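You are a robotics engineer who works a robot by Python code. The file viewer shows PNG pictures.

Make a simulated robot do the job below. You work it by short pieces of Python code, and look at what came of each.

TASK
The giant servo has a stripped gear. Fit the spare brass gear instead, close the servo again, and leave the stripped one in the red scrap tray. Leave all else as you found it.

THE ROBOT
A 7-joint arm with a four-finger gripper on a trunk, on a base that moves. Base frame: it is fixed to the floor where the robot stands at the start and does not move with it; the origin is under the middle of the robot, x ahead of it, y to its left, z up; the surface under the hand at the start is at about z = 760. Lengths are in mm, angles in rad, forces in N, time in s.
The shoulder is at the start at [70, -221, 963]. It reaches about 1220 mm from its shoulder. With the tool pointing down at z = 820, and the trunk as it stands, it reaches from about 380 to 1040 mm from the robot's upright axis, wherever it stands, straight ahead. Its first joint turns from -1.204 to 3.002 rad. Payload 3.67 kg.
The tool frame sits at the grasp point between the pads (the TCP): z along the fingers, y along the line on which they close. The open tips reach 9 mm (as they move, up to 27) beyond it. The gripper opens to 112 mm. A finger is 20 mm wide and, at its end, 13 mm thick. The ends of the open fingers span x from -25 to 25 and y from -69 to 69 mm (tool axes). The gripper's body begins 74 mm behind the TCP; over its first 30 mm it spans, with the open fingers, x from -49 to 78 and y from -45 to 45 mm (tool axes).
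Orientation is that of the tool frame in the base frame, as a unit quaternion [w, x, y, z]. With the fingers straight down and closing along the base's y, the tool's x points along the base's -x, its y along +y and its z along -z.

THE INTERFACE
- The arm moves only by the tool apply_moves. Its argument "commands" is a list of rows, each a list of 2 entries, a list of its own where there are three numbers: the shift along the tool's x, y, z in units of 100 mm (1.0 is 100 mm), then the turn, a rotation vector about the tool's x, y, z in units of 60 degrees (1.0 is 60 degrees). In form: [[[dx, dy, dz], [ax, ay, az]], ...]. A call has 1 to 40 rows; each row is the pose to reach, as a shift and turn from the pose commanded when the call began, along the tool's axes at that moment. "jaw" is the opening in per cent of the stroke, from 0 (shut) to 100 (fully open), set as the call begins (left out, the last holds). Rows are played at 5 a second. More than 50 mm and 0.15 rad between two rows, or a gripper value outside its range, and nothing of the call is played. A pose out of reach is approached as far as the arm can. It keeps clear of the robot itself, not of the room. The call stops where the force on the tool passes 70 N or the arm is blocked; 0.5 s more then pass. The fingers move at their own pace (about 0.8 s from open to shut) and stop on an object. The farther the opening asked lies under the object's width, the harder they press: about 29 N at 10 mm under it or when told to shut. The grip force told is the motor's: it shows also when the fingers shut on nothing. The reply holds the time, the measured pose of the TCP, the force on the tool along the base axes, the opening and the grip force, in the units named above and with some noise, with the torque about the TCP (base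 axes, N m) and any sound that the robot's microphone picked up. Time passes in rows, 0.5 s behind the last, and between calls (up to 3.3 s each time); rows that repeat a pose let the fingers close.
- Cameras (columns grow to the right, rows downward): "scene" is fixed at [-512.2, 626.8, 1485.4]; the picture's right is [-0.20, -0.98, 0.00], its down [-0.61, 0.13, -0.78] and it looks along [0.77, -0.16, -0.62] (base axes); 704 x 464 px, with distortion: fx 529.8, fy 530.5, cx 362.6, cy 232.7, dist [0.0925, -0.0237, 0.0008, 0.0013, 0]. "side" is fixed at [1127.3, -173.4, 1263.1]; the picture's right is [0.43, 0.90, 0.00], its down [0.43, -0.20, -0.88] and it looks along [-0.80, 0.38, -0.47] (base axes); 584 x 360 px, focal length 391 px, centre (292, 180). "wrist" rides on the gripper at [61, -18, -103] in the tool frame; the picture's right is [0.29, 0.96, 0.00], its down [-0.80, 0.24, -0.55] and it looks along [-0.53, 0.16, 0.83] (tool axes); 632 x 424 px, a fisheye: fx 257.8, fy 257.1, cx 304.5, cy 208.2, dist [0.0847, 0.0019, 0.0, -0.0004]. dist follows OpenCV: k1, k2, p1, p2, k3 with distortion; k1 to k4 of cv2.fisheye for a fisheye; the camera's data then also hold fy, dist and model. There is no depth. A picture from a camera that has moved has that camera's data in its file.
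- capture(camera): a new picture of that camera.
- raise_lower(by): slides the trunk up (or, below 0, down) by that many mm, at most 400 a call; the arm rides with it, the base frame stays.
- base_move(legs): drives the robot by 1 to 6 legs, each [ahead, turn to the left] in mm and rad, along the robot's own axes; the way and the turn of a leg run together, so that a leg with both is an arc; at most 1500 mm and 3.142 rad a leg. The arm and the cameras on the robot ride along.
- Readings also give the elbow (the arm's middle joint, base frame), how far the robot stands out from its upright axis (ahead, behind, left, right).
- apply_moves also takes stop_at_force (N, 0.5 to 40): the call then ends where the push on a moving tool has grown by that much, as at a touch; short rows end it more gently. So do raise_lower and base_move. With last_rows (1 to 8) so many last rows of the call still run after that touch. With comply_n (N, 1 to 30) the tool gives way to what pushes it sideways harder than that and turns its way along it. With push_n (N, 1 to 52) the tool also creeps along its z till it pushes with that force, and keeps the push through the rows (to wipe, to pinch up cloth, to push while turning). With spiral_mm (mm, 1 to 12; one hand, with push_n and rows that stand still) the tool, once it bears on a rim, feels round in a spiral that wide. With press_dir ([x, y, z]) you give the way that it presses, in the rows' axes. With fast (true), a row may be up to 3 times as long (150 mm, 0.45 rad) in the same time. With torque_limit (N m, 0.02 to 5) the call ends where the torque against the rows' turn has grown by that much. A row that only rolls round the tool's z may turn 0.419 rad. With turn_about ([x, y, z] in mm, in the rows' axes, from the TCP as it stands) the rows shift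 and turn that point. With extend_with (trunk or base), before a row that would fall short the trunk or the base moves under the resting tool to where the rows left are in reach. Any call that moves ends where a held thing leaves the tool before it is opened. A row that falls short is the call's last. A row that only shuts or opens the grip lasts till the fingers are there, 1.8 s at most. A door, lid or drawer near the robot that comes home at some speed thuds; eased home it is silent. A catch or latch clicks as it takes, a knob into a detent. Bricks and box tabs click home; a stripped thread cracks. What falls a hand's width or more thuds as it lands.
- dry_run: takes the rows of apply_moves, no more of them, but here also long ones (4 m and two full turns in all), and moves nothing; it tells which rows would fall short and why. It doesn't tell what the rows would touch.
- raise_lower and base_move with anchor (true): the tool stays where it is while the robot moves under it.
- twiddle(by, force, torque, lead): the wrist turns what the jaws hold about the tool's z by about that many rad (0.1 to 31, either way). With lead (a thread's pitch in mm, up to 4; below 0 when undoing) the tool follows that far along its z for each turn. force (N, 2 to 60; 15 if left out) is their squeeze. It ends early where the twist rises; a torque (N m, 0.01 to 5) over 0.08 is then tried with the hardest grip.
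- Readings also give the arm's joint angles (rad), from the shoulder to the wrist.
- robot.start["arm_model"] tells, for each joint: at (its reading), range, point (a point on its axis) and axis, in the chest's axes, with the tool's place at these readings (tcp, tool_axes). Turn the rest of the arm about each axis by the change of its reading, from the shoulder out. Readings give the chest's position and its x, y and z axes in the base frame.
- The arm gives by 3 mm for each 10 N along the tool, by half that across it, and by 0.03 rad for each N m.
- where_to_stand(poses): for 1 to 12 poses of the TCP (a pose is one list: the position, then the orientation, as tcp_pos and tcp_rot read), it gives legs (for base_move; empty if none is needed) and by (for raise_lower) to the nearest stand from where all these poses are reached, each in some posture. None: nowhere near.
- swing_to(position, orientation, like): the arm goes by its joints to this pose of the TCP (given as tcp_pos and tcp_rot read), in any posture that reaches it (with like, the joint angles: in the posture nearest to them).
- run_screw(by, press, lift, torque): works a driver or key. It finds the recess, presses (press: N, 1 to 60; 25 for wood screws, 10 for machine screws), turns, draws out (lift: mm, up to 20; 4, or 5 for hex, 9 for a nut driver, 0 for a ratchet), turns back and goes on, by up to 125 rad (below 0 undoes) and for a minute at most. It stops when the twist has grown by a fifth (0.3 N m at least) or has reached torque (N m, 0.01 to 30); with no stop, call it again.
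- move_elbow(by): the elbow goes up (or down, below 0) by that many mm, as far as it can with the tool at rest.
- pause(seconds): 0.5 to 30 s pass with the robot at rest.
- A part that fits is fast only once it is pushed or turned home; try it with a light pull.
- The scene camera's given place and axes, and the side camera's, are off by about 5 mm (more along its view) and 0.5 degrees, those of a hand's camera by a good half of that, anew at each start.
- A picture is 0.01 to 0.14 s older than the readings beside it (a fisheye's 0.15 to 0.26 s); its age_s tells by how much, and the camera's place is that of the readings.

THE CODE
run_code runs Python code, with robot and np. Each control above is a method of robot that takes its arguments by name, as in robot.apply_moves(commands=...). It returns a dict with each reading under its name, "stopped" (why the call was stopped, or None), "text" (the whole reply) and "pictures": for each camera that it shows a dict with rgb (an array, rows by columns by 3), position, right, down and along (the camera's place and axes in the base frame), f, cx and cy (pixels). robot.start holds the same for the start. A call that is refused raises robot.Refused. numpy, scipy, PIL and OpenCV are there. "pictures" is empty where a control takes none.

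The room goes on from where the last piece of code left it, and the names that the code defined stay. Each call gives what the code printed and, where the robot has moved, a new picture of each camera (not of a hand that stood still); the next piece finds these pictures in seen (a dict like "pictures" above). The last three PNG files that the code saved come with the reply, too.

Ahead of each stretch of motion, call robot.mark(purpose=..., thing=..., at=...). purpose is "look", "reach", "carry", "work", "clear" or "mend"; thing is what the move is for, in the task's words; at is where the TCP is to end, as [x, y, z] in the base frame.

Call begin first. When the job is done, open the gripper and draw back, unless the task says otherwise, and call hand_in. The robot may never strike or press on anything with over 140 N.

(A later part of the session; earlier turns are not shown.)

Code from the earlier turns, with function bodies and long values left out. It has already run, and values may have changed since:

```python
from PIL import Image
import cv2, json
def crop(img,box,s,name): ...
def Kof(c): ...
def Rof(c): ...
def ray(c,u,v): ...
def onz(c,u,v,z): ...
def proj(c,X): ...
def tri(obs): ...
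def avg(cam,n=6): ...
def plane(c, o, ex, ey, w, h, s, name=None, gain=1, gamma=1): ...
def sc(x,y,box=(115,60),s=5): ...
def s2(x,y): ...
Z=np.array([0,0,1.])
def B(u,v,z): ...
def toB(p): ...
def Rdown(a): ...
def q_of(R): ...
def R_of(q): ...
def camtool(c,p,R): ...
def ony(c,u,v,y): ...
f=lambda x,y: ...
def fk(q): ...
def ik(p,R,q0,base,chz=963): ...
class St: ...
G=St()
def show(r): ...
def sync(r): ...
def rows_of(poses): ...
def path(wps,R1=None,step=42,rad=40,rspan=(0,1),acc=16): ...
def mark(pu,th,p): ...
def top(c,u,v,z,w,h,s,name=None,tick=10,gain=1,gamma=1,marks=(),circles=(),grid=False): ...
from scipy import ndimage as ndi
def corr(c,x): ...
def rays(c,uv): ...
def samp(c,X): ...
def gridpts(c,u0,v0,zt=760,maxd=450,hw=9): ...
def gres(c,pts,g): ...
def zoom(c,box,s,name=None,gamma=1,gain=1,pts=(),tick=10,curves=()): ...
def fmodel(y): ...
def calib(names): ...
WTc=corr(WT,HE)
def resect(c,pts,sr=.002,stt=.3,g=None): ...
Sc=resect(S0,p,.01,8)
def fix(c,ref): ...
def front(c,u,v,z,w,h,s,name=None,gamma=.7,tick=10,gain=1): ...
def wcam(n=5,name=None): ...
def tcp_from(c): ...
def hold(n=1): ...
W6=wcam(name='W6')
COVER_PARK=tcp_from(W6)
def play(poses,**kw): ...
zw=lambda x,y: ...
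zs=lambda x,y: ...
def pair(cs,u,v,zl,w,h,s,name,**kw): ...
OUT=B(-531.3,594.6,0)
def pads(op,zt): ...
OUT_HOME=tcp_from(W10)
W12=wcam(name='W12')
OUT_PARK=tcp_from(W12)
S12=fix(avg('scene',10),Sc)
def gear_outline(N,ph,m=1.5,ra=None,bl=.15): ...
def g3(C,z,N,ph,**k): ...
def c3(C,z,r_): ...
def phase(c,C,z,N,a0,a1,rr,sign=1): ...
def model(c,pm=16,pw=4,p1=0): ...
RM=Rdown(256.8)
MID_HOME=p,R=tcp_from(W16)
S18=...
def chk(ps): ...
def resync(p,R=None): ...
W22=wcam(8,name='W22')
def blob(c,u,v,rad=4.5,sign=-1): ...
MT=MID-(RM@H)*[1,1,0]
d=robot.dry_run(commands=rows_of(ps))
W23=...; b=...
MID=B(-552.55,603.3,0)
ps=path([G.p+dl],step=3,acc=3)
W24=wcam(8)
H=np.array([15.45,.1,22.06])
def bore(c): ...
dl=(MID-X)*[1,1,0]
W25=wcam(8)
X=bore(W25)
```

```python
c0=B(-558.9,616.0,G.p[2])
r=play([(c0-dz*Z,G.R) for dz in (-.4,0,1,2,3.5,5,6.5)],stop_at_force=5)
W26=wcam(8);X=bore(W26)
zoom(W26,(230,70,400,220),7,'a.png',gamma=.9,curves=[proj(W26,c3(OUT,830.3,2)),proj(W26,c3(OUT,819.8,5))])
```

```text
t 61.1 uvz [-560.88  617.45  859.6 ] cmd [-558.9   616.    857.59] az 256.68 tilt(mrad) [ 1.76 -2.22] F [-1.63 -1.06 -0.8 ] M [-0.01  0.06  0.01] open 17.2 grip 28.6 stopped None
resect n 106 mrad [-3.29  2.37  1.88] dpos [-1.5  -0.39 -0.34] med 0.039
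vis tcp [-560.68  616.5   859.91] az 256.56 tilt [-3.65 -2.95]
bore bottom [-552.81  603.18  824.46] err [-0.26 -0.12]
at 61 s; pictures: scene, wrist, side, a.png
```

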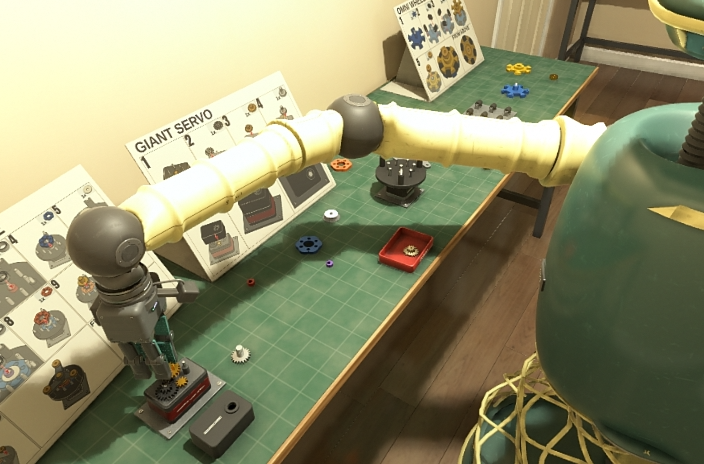

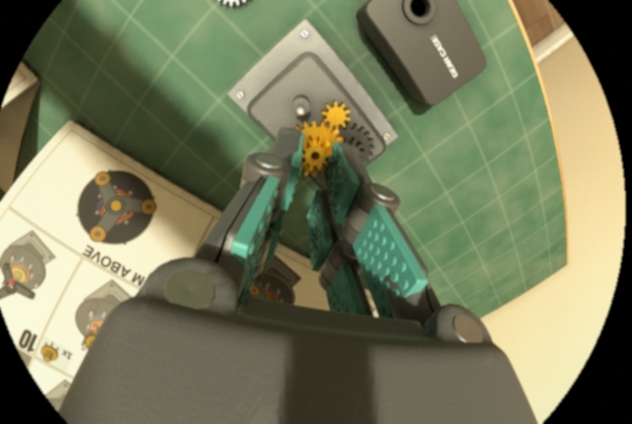

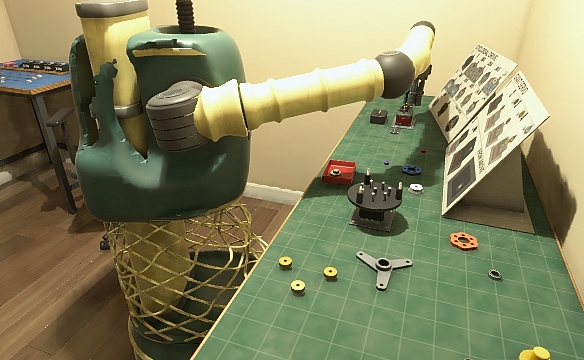

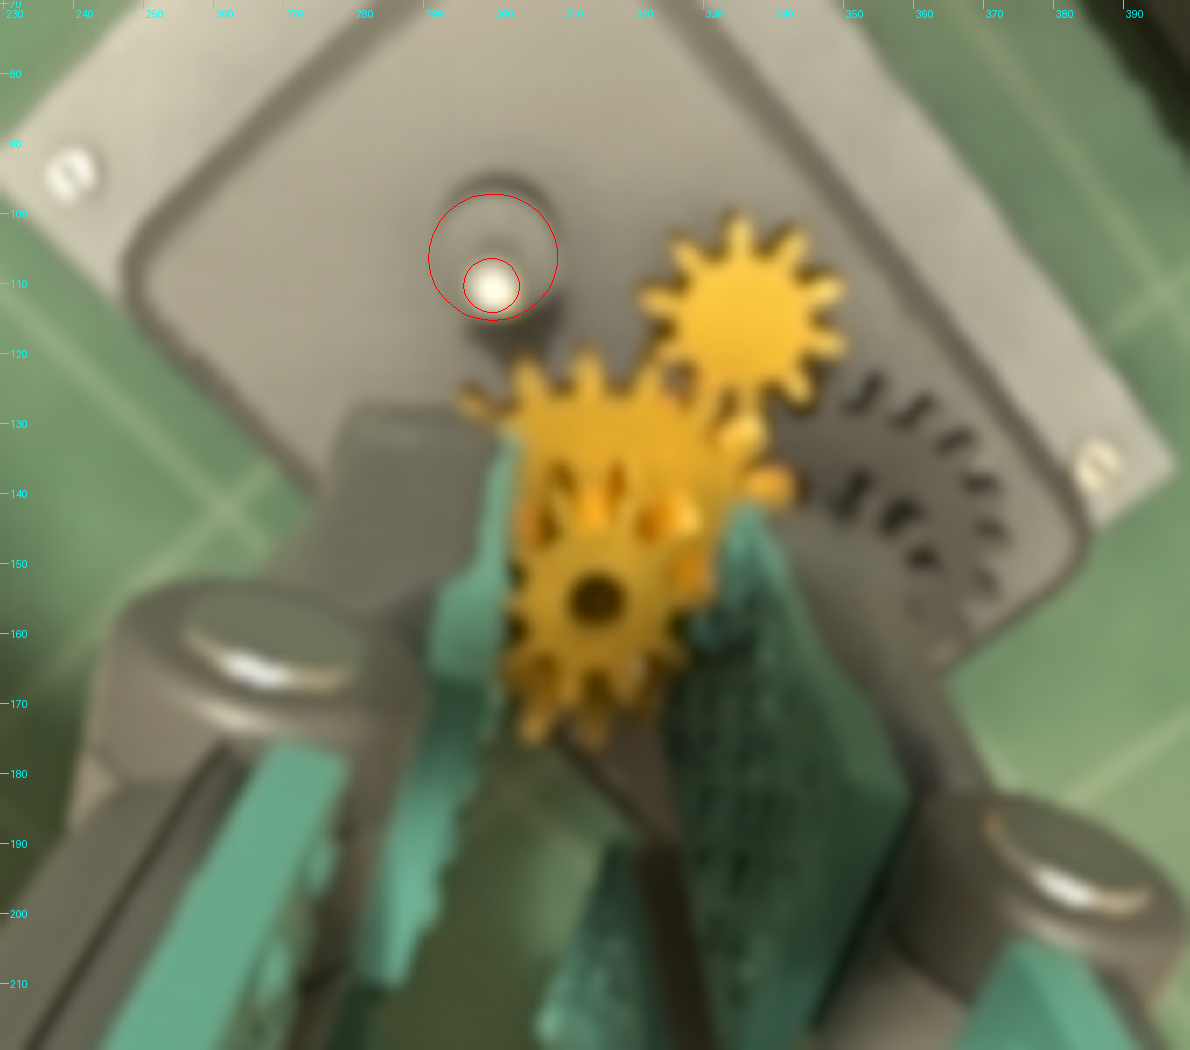

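```python
c0=G.p+B(-.15,-.1,0)
r=play([(c0-dz*Z,G.R) for dz in np.arange(1.5,14,1.5)],stop_at_force=6)
W27=wcam(8);X=bore(W27)
zoom(W27,(230,70,400,220),7,'a.png',gamma=.9)
zoom(avg('scene'),(130,320,230,425),10,'b.png',gamma=.7)
```

```text
t 63.6 uvz [-558.97  617.23  849.1 ] cmd [-559.05  615.9   849.12] az 256.68 tilt(mrad) [-0.23 -1.99] F [ 0.35 -0.49  1.  ] M [0. 0. 0.] open 17.2 grip 28.4 stopped stopped in row 9: the force on the tool changed by as much as was asked; the commanded pose now lies on the row's line, as far along as the tool got
resect n 114 mrad [-2.89  1.    0.52] dpos [-1.69  0.07 -1.22] med 0.042
vis tcp [-560.82  616.48  848.58] az 256.57 tilt [-1.74 -2.13]
bore bottom [-552.87  603.19  813.13] err [-0.32 -0.11]
at 64 s; pictures: scene, wrist, side, a.png, b.png
```

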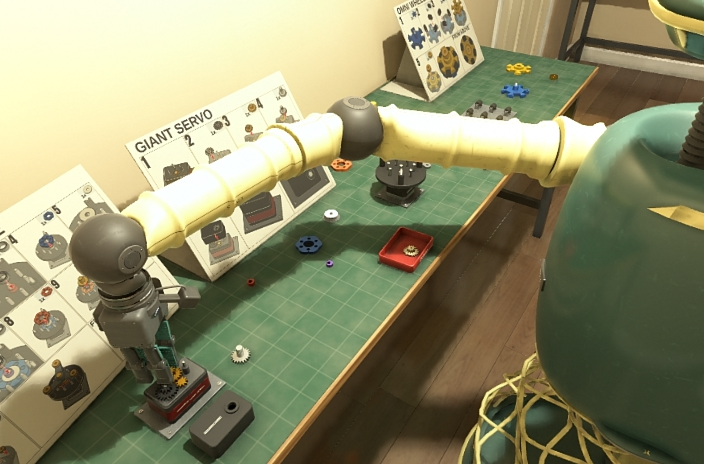

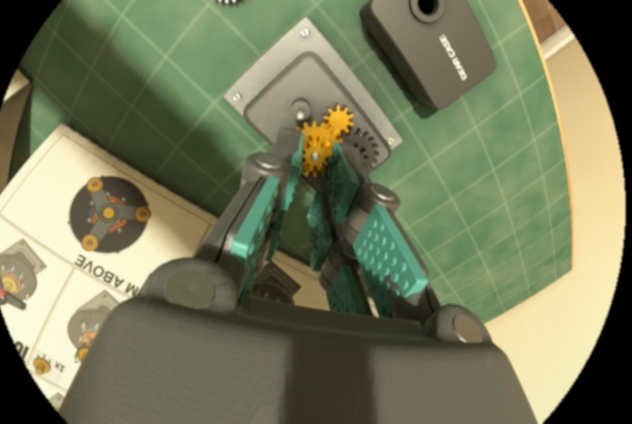

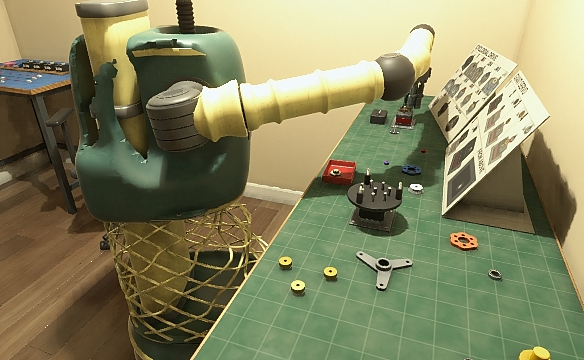

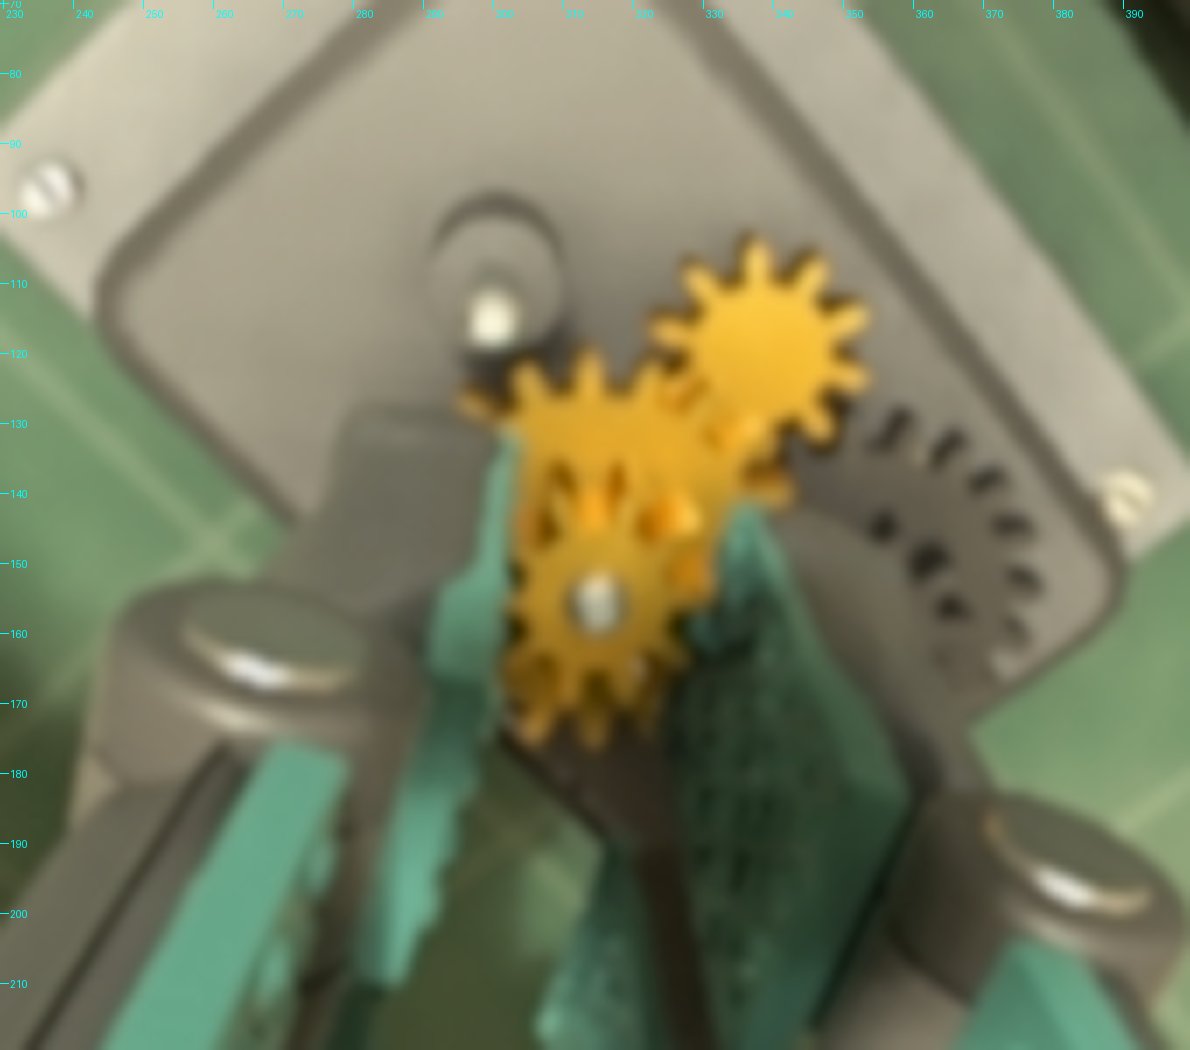

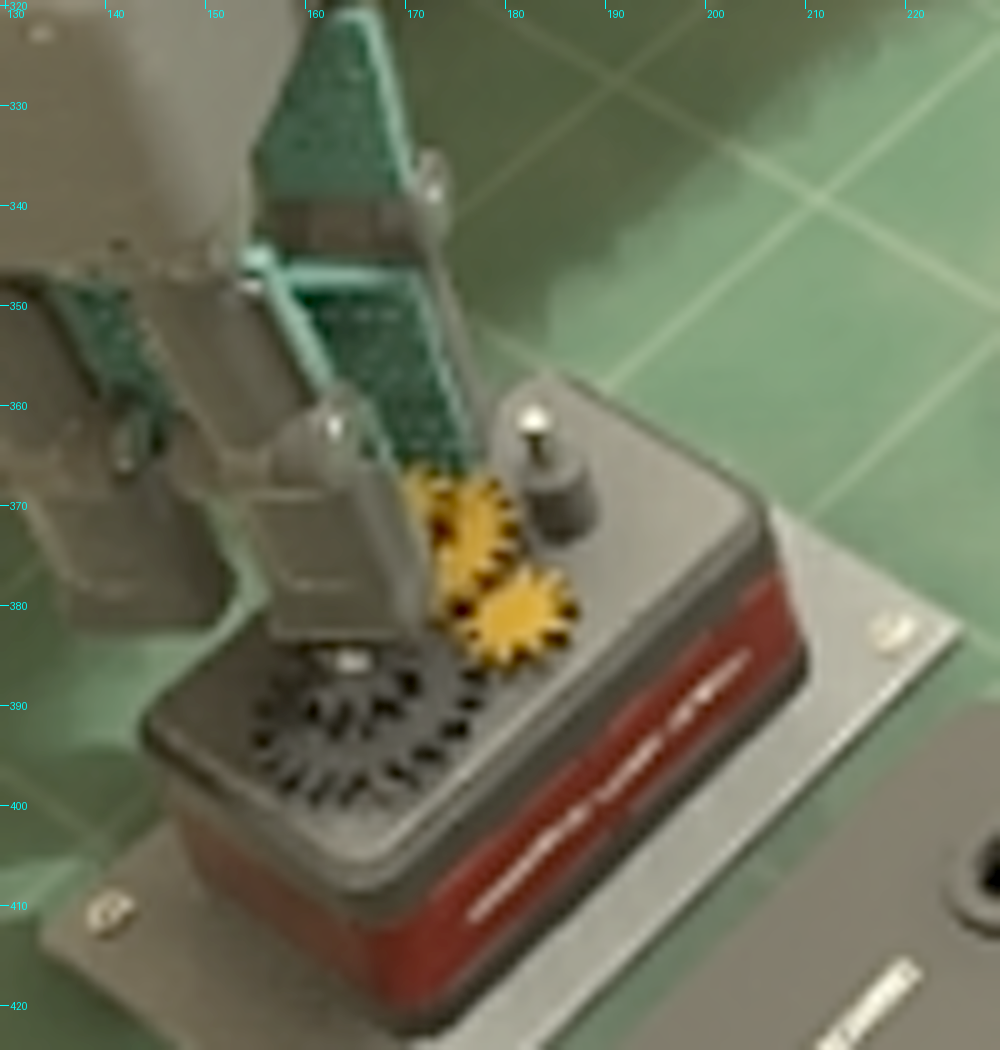

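```python
mark('clear','spare brass gear',G.p+30*Z)
r=play(hold(),jaw=21)
G.p=G.p+B(-1.7,.6,0)
RO=Rdown(224.85);OPK=OUT_PARK[0].copy()
mark('reach','output gear',OPK)
ps=path([G.p+42*Z,OPK+90*Z,OPK+19*Z],RO,rad=[18,40],step=26,acc=8,rspan=(.15,.85))
r=play(ps)
W28=wcam(8);p,R=tcp_from(W28);S28=fix(avg('scene',10),Sc)
SH=OUT_HOME[1].T@(OUT+844.7*Z-OUT_HOME[0]);Xs=OUT_PARK[0]+OUT_PARK[1]@SH;print(SH,toB(Xs))
top(W28,*toB(Xs),50,50,12,'a.png',circles=[(*toB(Xs)[:2],6)])
a=zoom(S28,(135,340,215,420),9,gamma=.7);b=zoom(S12,(135,340,215,420),9,gamma=.7);Image.fromarray(np.hstack([a,b])).save('b.png')
zoom(W28,(430,190,540,290),10,'c.png',gamma=.7,curves=[proj(W28,g3(MID,826.3,10,13.8,ra=8.8))])
```

```text
t 64.2 uvz [-559.96  617.8   849.9 ] cmd [-559.05  615.9   849.12] az 256.68 tilt(mrad) [ 1.52 -4.21] F [1.56 0.85 0.4 ] M [-0.01 -0.04  0.02] open 22.9 grip 0.1 stopped None
   >> mean force: [0.37, -0.42, 0.76]
t 66.9 uvz [-441.38  590.29  814.7 ] cmd [-440.96  590.89  815.14] az 224.92 tilt(mrad) [-2.3  -5.54] F [-0.57  1.27 -0.6 ] M [-0.01  0.01  0.02] open 22.9 grip 0.0 stopped None
resect n 111 mrad [-2.28 -0.29  1.12] dpos [-0.29 -0.37  2.11] med 0.041
vis tcp [-441.46  590.53  817.22] az 224.84 tilt [-2.37 -2.35]
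[15.08 -0.17 13.01] [-440.91  575.84  783.09]
at 67 s; pictures: scene, wrist, side, a.png, b.png, c.png
```

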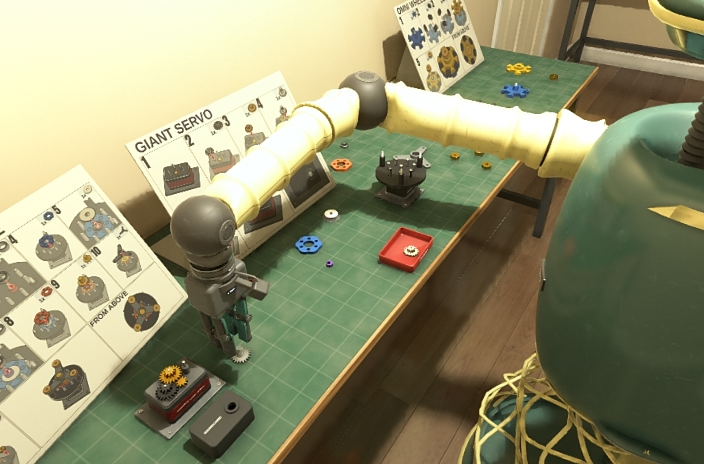

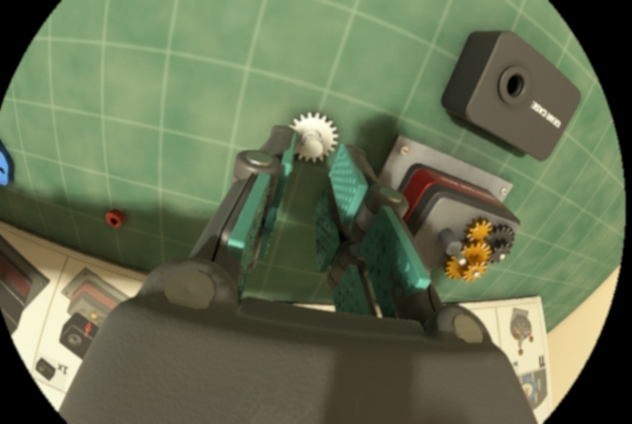

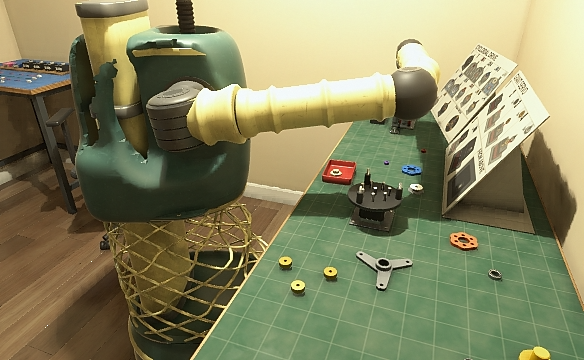

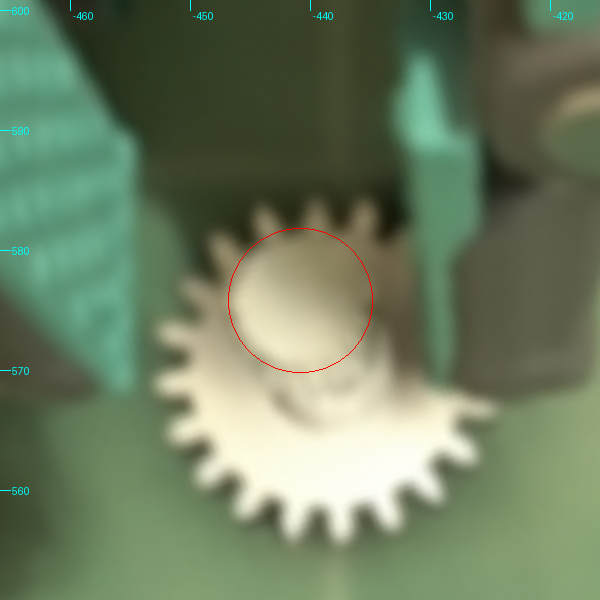

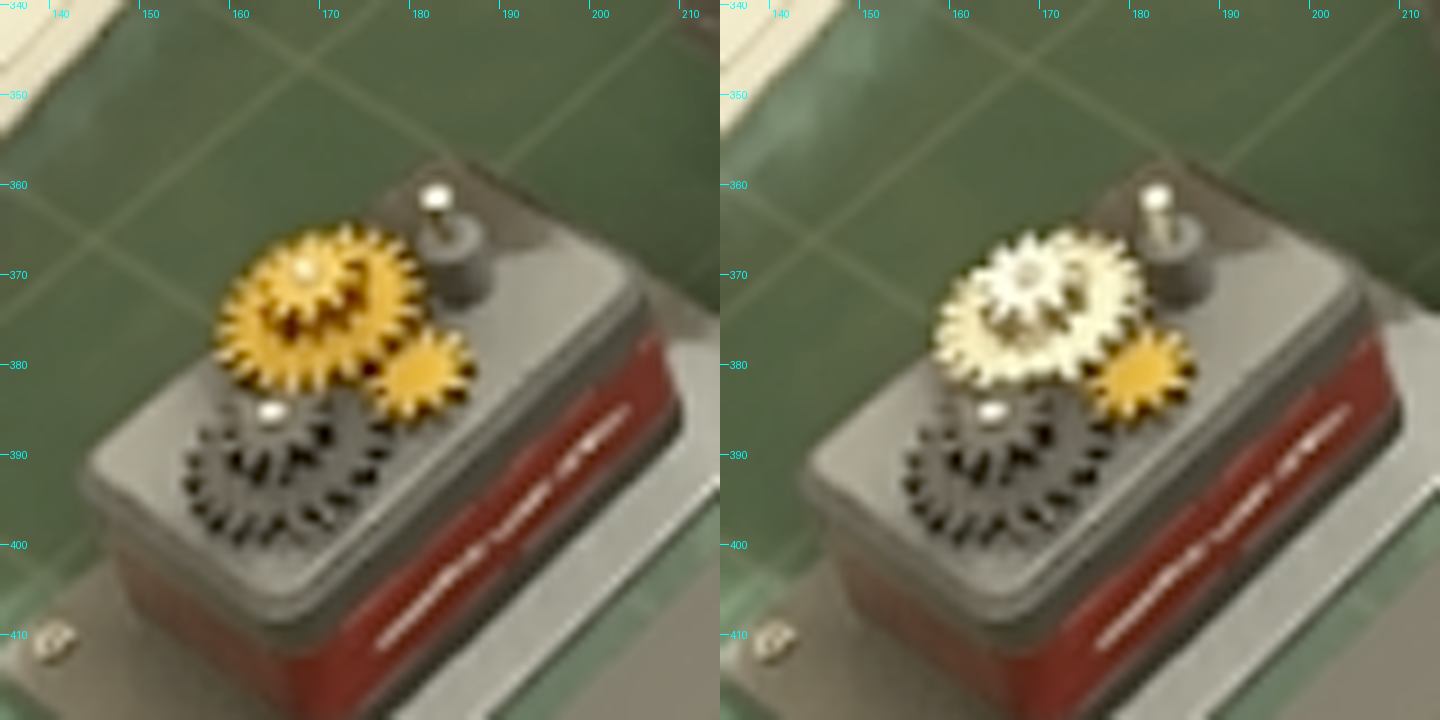

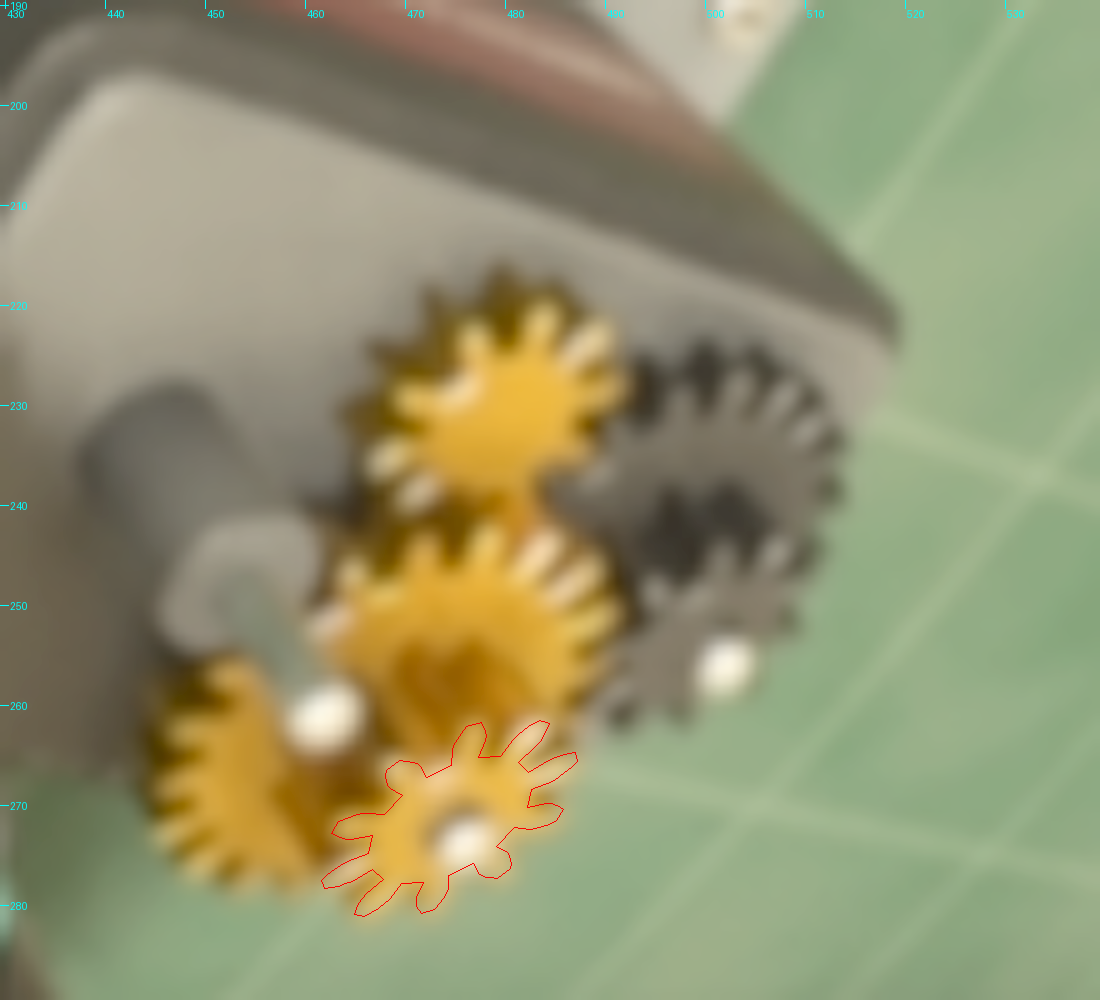

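```python
RO=Rdown(224.65)
r=play(path([OPK+B(.3,.3,-.3)],RO,step=7,acc=4))
r=play(hold(),jaw=2)
W29=wcam(8);p,R=tcp_from(W29);OUT_G2=(p,R)
print('shaft top in tool by park',R.T@(Xs-p))
def toolcam(c): d=dict(WTc);d['rgb']=c['rgb'];return d
def wheelfit(c,zt,x0,y0,ph0,a0=-32,a1=62,show=None):
    # fit centre and tooth phase of a held 20-tooth wheel, in the tool frame
    tc=toolcam(c);s=8;xs=np.arange(-20,20,1/s);o=gear_outline(20,0,ra=16.4)
    m=np.zeros((len(xs),len(xs)),np.uint8);cv2.fillPoly(m,[np.round((o+20)*s*16).astype(np.int32)],255,cv2.LINE_AA,4);m=ndi.gaussian_filter(m/255.,.6*s)
    A,Rr=np.meshgrid(np.radians(np.arange(a0,a1,1.)),np.arange(12,18,.3));X=np.stack([x0+Rr*np.cos(A),y0+Rr*np.sin(A),0*A+zt],-1)
    g=samp(tc,X)[0][...,0].ravel();a=A.ravel()
    def res(t):
        dx=X[...,0].ravel()-t[0];dy=X[...,1].ravel()-t[1];cs,sn=np.cos(np.radians(t[2])),np.sin(np.radians(t[2]))
        k=ndi.map_coordinates(m,[(-sn*dx+cs*dy+20)*s,(cs*dx+sn*dy+20)*s],order=1);M=np.c_[k,k*a,k*a*a,1+0*a,a,a*a]
        return M@np.linalg.lstsq(M,g,rcond=None)[0]-g
    from scipy.optimize import minimize
    s_=minimize(lambda t:np.mean(res(t)**2),[x0,y0,ph0],method='Nelder-Mead',options=dict(initial_simplex=np.array([x0,y0,ph0])+np.r_[np.zeros((1,3)),np.diag([.5,.5,2])]))
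    return s_.x,s_.fun**.5
print('before',wheelfit(W12,31.9,15,0,-5),'now',wheelfit(W29,p[2]-764.2,15,0,-5))
a=zoom(W12,(280,105,350,185),10,gamma=.9);b=zoom(W29,(280,105,350,185),10,gamma=.9);Image.fromarray(np.hstack([a,b])).save('a.png')
```

```text
t 68.2 uvz [-440.95  590.86  795.5 ] cmd [-440.66  591.19  795.84] az 224.41 tilt(mrad) [-2.32 -5.53] F [-0.71  0.   -0.7 ] M [-0.04 -0.01  0.04] open 22.9 grip 0.1 stopped None
t 68.8 uvz [-440.95  591.14  795.5 ] cmd [-440.66  591.19  795.84] az 224.31 tilt(mrad) [-2.04 -9.99] F [-1.48 -0.21  1.  ] M [-0.02 -0.05  0.01] open 11.9 grip 25.5 stopped None
   >> mean force: [-0.34, 0.34, 0.95]
resect n 95 mrad [-0.26  2.05  1.68] dpos [-1.63 -0.5  -1.43] med 0.043
vis tcp [-440.44  590.97  795.11] az 224.4 tilt [-3.23 -3.61]
shaft top in tool by park [15.09  0.27 12.08]
before (array([15.13, -0.06, -5.97]), np.float64(15.151118465507375)) now (array([14.9 ,  0.04, -6.34]), np.float64(14.109567489168146))
at 69 s; pictures: scene, wrist, side, a.png
```

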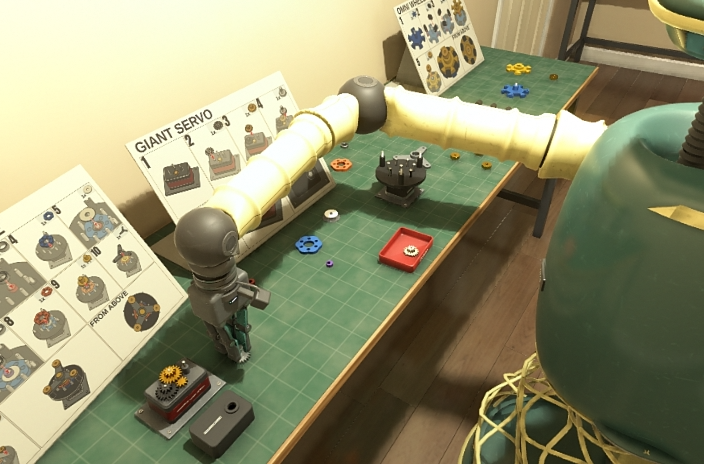

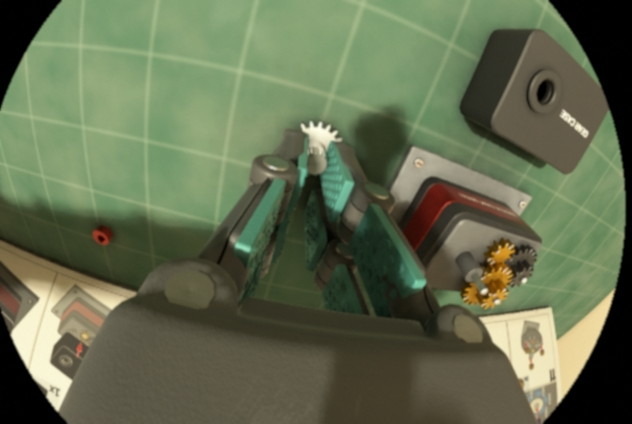

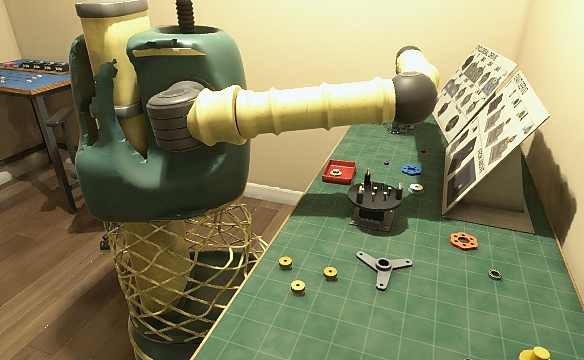

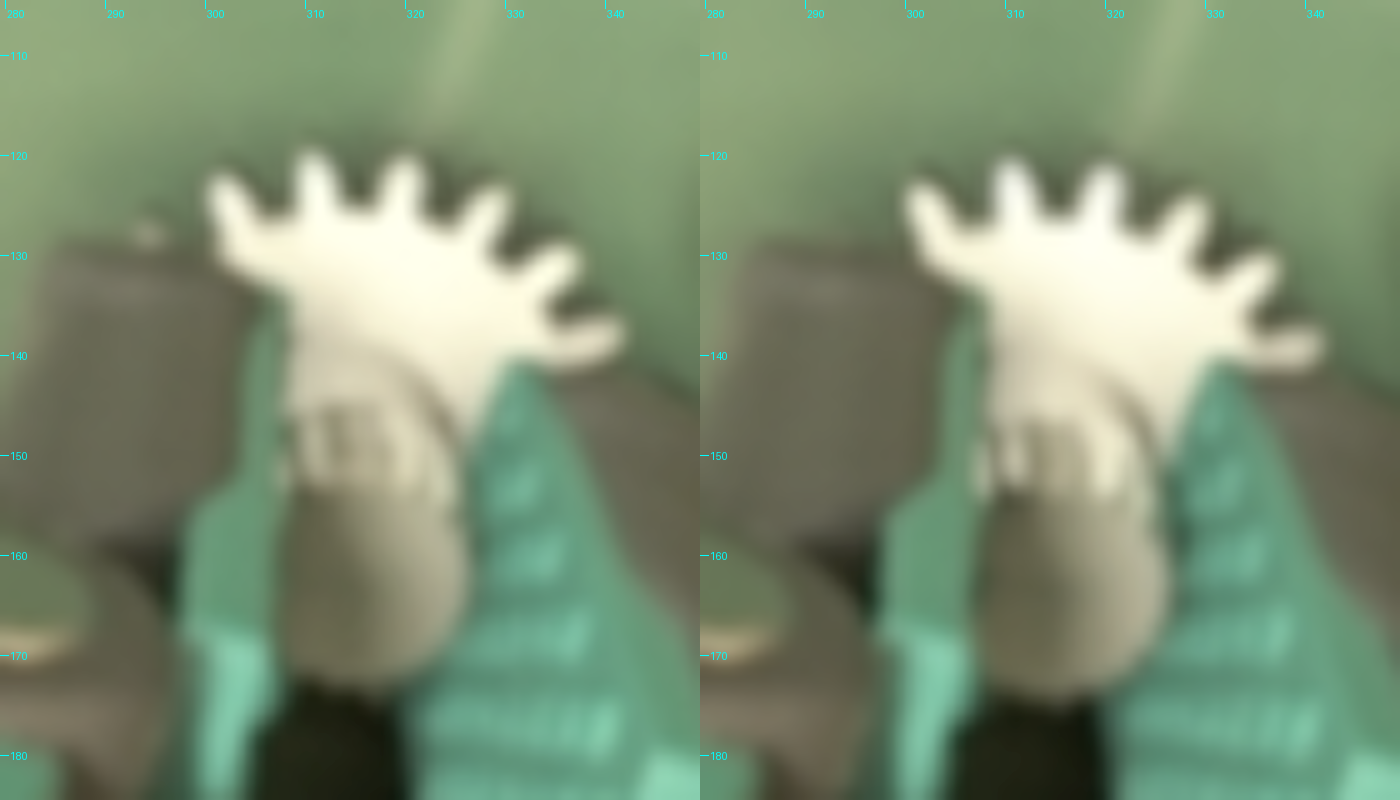

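```python
HO=np.array([14.9,.04,37.0]);OUTP=(OUT_HOME[0]+OUT_HOME[1]@np.array([15.13,-.06,31.9]))*[1,1,0];print(toB(OUTP))
OT=OUTP-(RO@HO)*[1,1,0]
mark('carry','output gear',OT+856.8*Z)
ps=path([G.p+98*Z,OT+B(.5,0,892),OT+B(.5,0,872.5)],RO,rad=[38,12],step=26,acc=8)
r=play(ps+ps[-1:])
def obore(c):
    p,R=tcp_from(c);X=p+R@HO;print('bore bottom',toB(X),'err',toB(X-OUTP)[:2],'vis-cmd',toB(p-G.p));return X
W30=wcam(8);X=obore(W30);print(wheelfit(W30,30.9,15,0,-6,a1=45))
zoom(W30,(230,70,400,220),7,'a.png',gamma=.9)
```

```text
[-531.45  594.64    0.  ]
t 71.3 uvz [-529.41  608.32  871.1 ] cmd [-530.82  609.54  872.5 ] az 224.41 tilt(mrad) [-0.48 -6.31] F [ 0.28 -0.14 -1.2 ] M [ 0.02 -0.01  0.03] open 11.9 grip 25.9 stopped None
resect n 158 mrad [-3.73  0.46  0.99] dpos [-0.83  1.36  1.27] med 0.042
vis tcp [-530.75  609.75  873.  ] az 224.4 tilt [-2.91 -2.11]
bore bottom [-531.06  594.77  836.03] err [0.4  0.13] vis-cmd [0.07 0.2  0.5 ]
(array([14.9 , -0.09, -5.88]), np.float64(18.29096593507916))
at 71 s; pictures: scene, wrist, side, a.png
```

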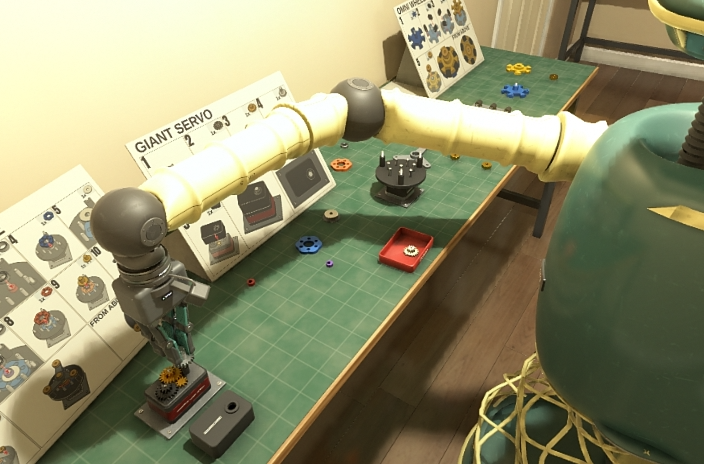

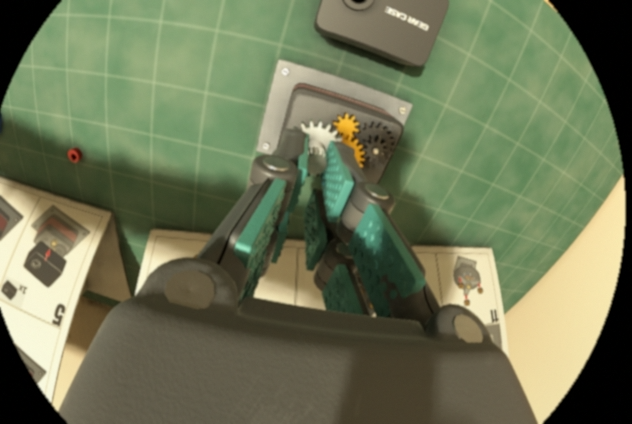

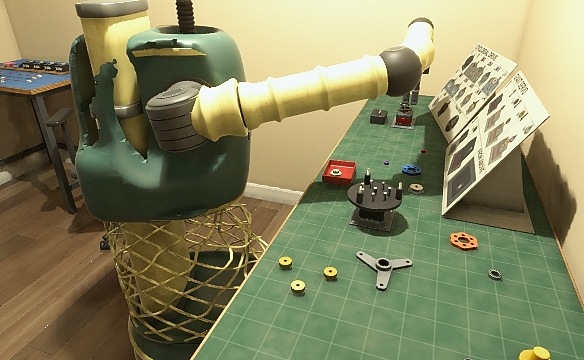

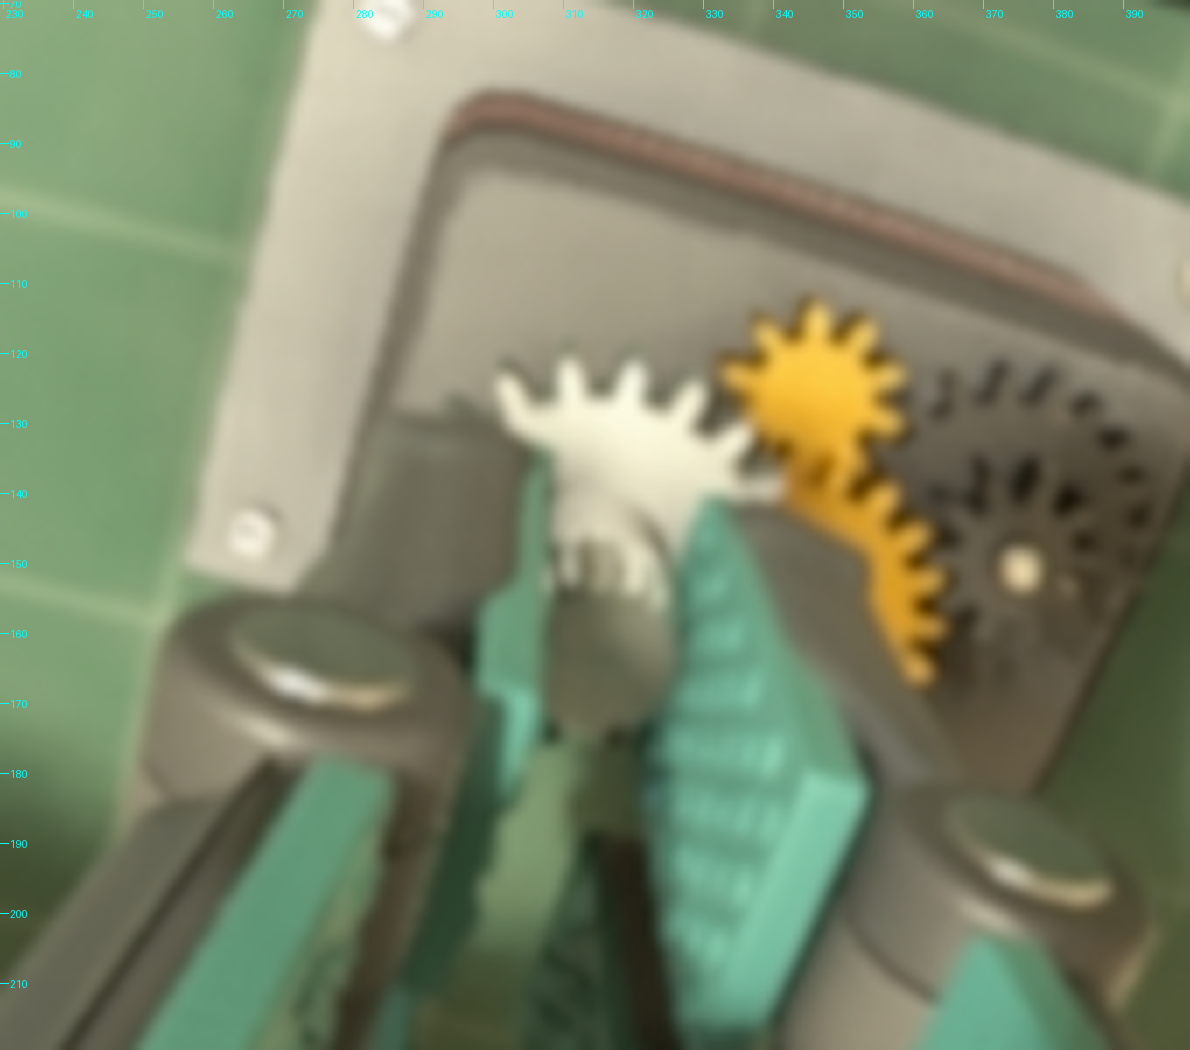

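```python
c0=G.p+B(-.3,0,0)
r=play([(c0-dz*Z,G.R) for dz in np.arange(1.5,20,1.5)],stop_at_force=5)
W31=wcam(8);X=obore(W31);print(wheelfit(W31,30.9,15,0,-6,a1=45))
zoom(W31,(230,70,400,220),7,'a.png',gamma=.9)
```

```text
t 74.5 uvz [-531.04  611.36  857.4 ] cmd [-531.12  609.54  857.39] az 224.41 tilt(mrad) [-0.48 -6.31] F [-0.35 -0.64  0.5 ] M [-0.    0.01  0.03] open 11.9 grip 25.7 stopped stopped in row 13: the force on the tool changed by as much as was asked; the commanded pose now lies on the row's line, as far along as the tool got
resect n 169 mrad [-2.26 -0.07  0.31] dpos [-1.38 -0.01 -1.05] med 0.037
vis tcp [-531.46  609.91  856.38] az 224.4 tilt [-2.96 -3.69]
bore bottom [-531.77  594.88  819.44] err [-0.31  0.23] vis-cmd [-0.34  0.37 -1.01]
(array([14.94, -0.25, -5.29]), np.float64(16.8571207670337))
at 74 s; pictures: scene, wrist, side, a.png
```

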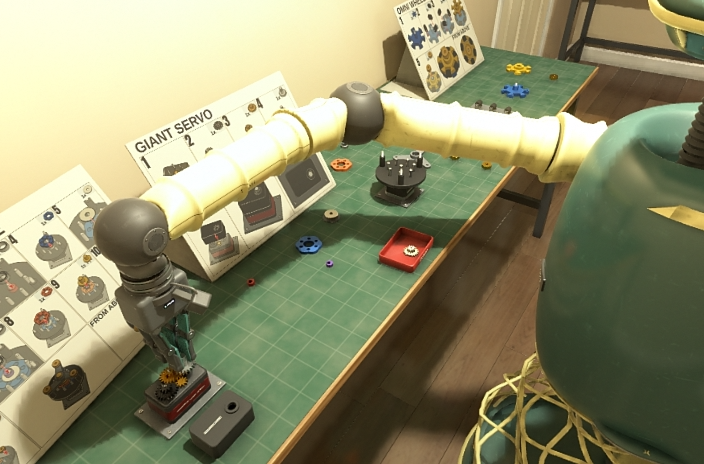

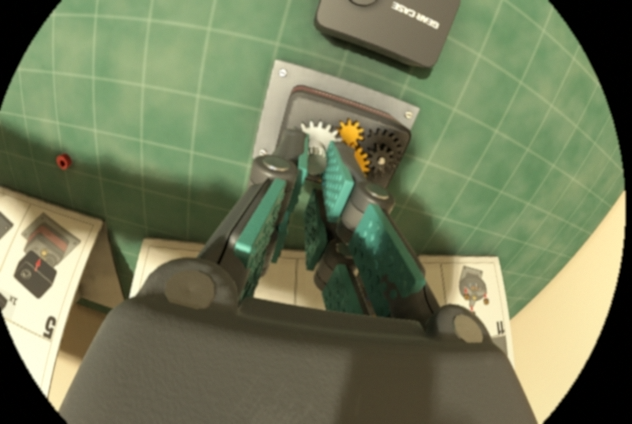

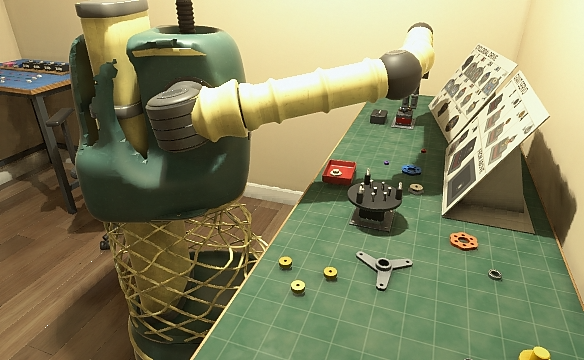

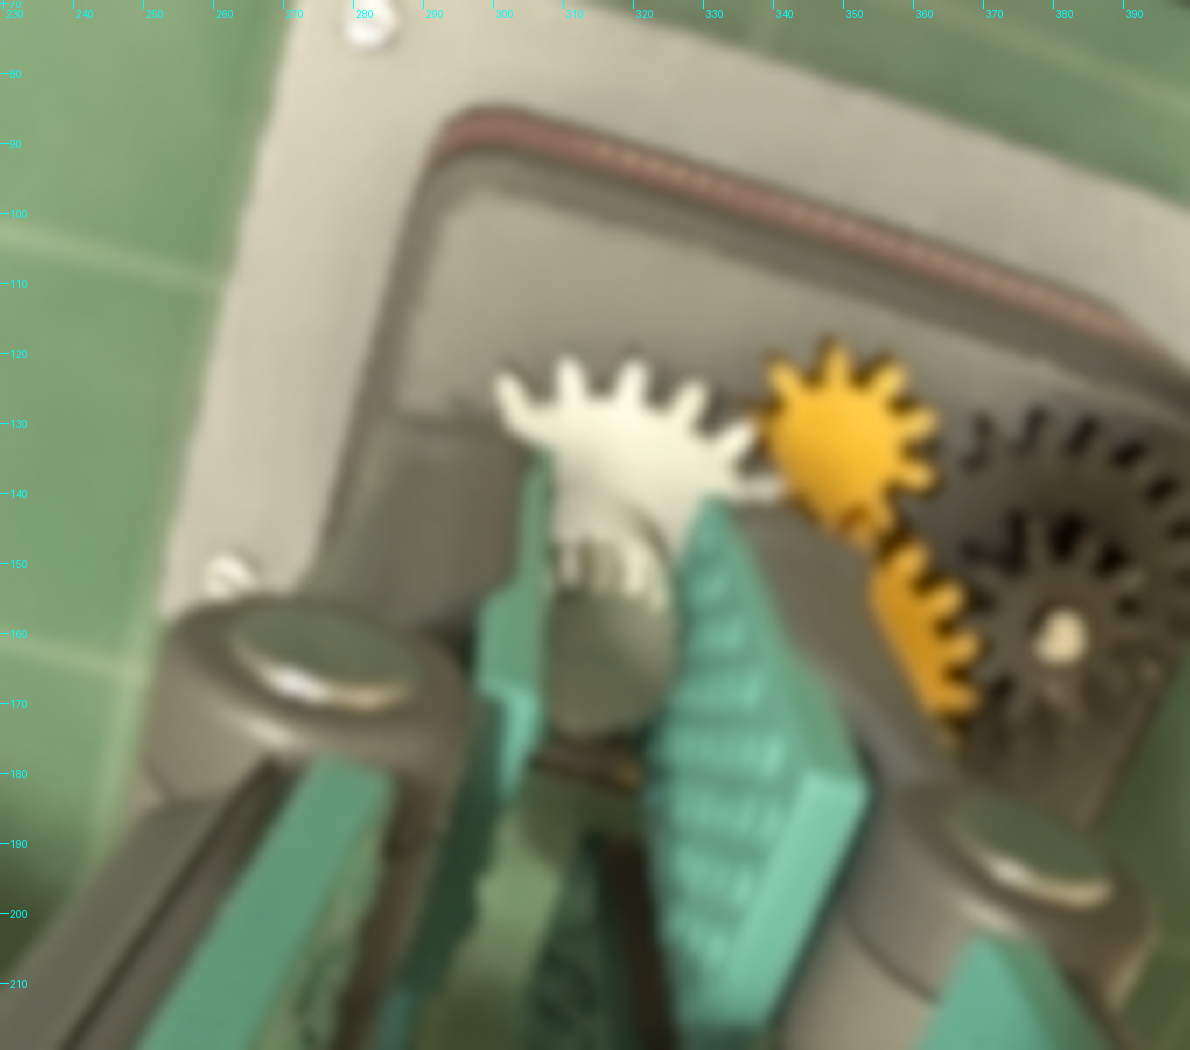

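```python
mark('clear','output gear',G.p+22*Z)
r=play([(G.p+dz*Z,G.R) for dz in (0,0,2,7,14,20)],jaw=18)
CPK=COVER_PARK[0].copy();RC=Rdown(224.88)
mark('reach','servo cover',CPK)
r=play(path([G.p+B(-2,-12,11),CPK+92*Z,CPK+68*Z],RC,rad=[8,22],step=28,acc=10),jaw=86)
W32=wcam(8);p,R=tcp_from(W32);S32=fix(avg('scene',10),Sc)
top(W32,-550,598,826,100,80,10,'a.png',grid=True,gamma=.7)
Image.fromarray(np.vstack([top(c,-553,502,789.3,100,70,8,grid=True,gamma=.7) for c in (W6,W32)])).save('b.png')
zoom(S32,(130,335,230,440),9,'c.png',gamma=.7,curves=[proj(S32,c3(OUT,844.7,6))])
```

```text
t 76.4 uvz [-530.54  609.6   877.3 ] cmd [-531.12  609.54  877.39] az 224.41 tilt(mrad) [-0.48 -6.31] F [-0.   -0.14  0.  ] M [-0.03  0.01  0.  ] open 19.9 grip 0.0 stopped None
t 78.3 uvz [-553.95  501.48  856.7 ] cmd [-553.15  501.81  858.23] az 224.77 tilt(mrad) [-2.31 -5.54] F [ 0.28 -0.14 -0.3 ] M [-0.01 -0.01  0.  ] open 96.8 grip 0.1 stopped None
resect n 133 mrad [-3.53  0.68  2.22] dpos [-0.08 -0.06  1.88] med 0.047
vis tcp [-553.42  501.12  859.32] az 224.81 tilt [-2.94 -0.33]
at 78 s; pictures: scene, wrist, side, a.png, b.png, c.png
```

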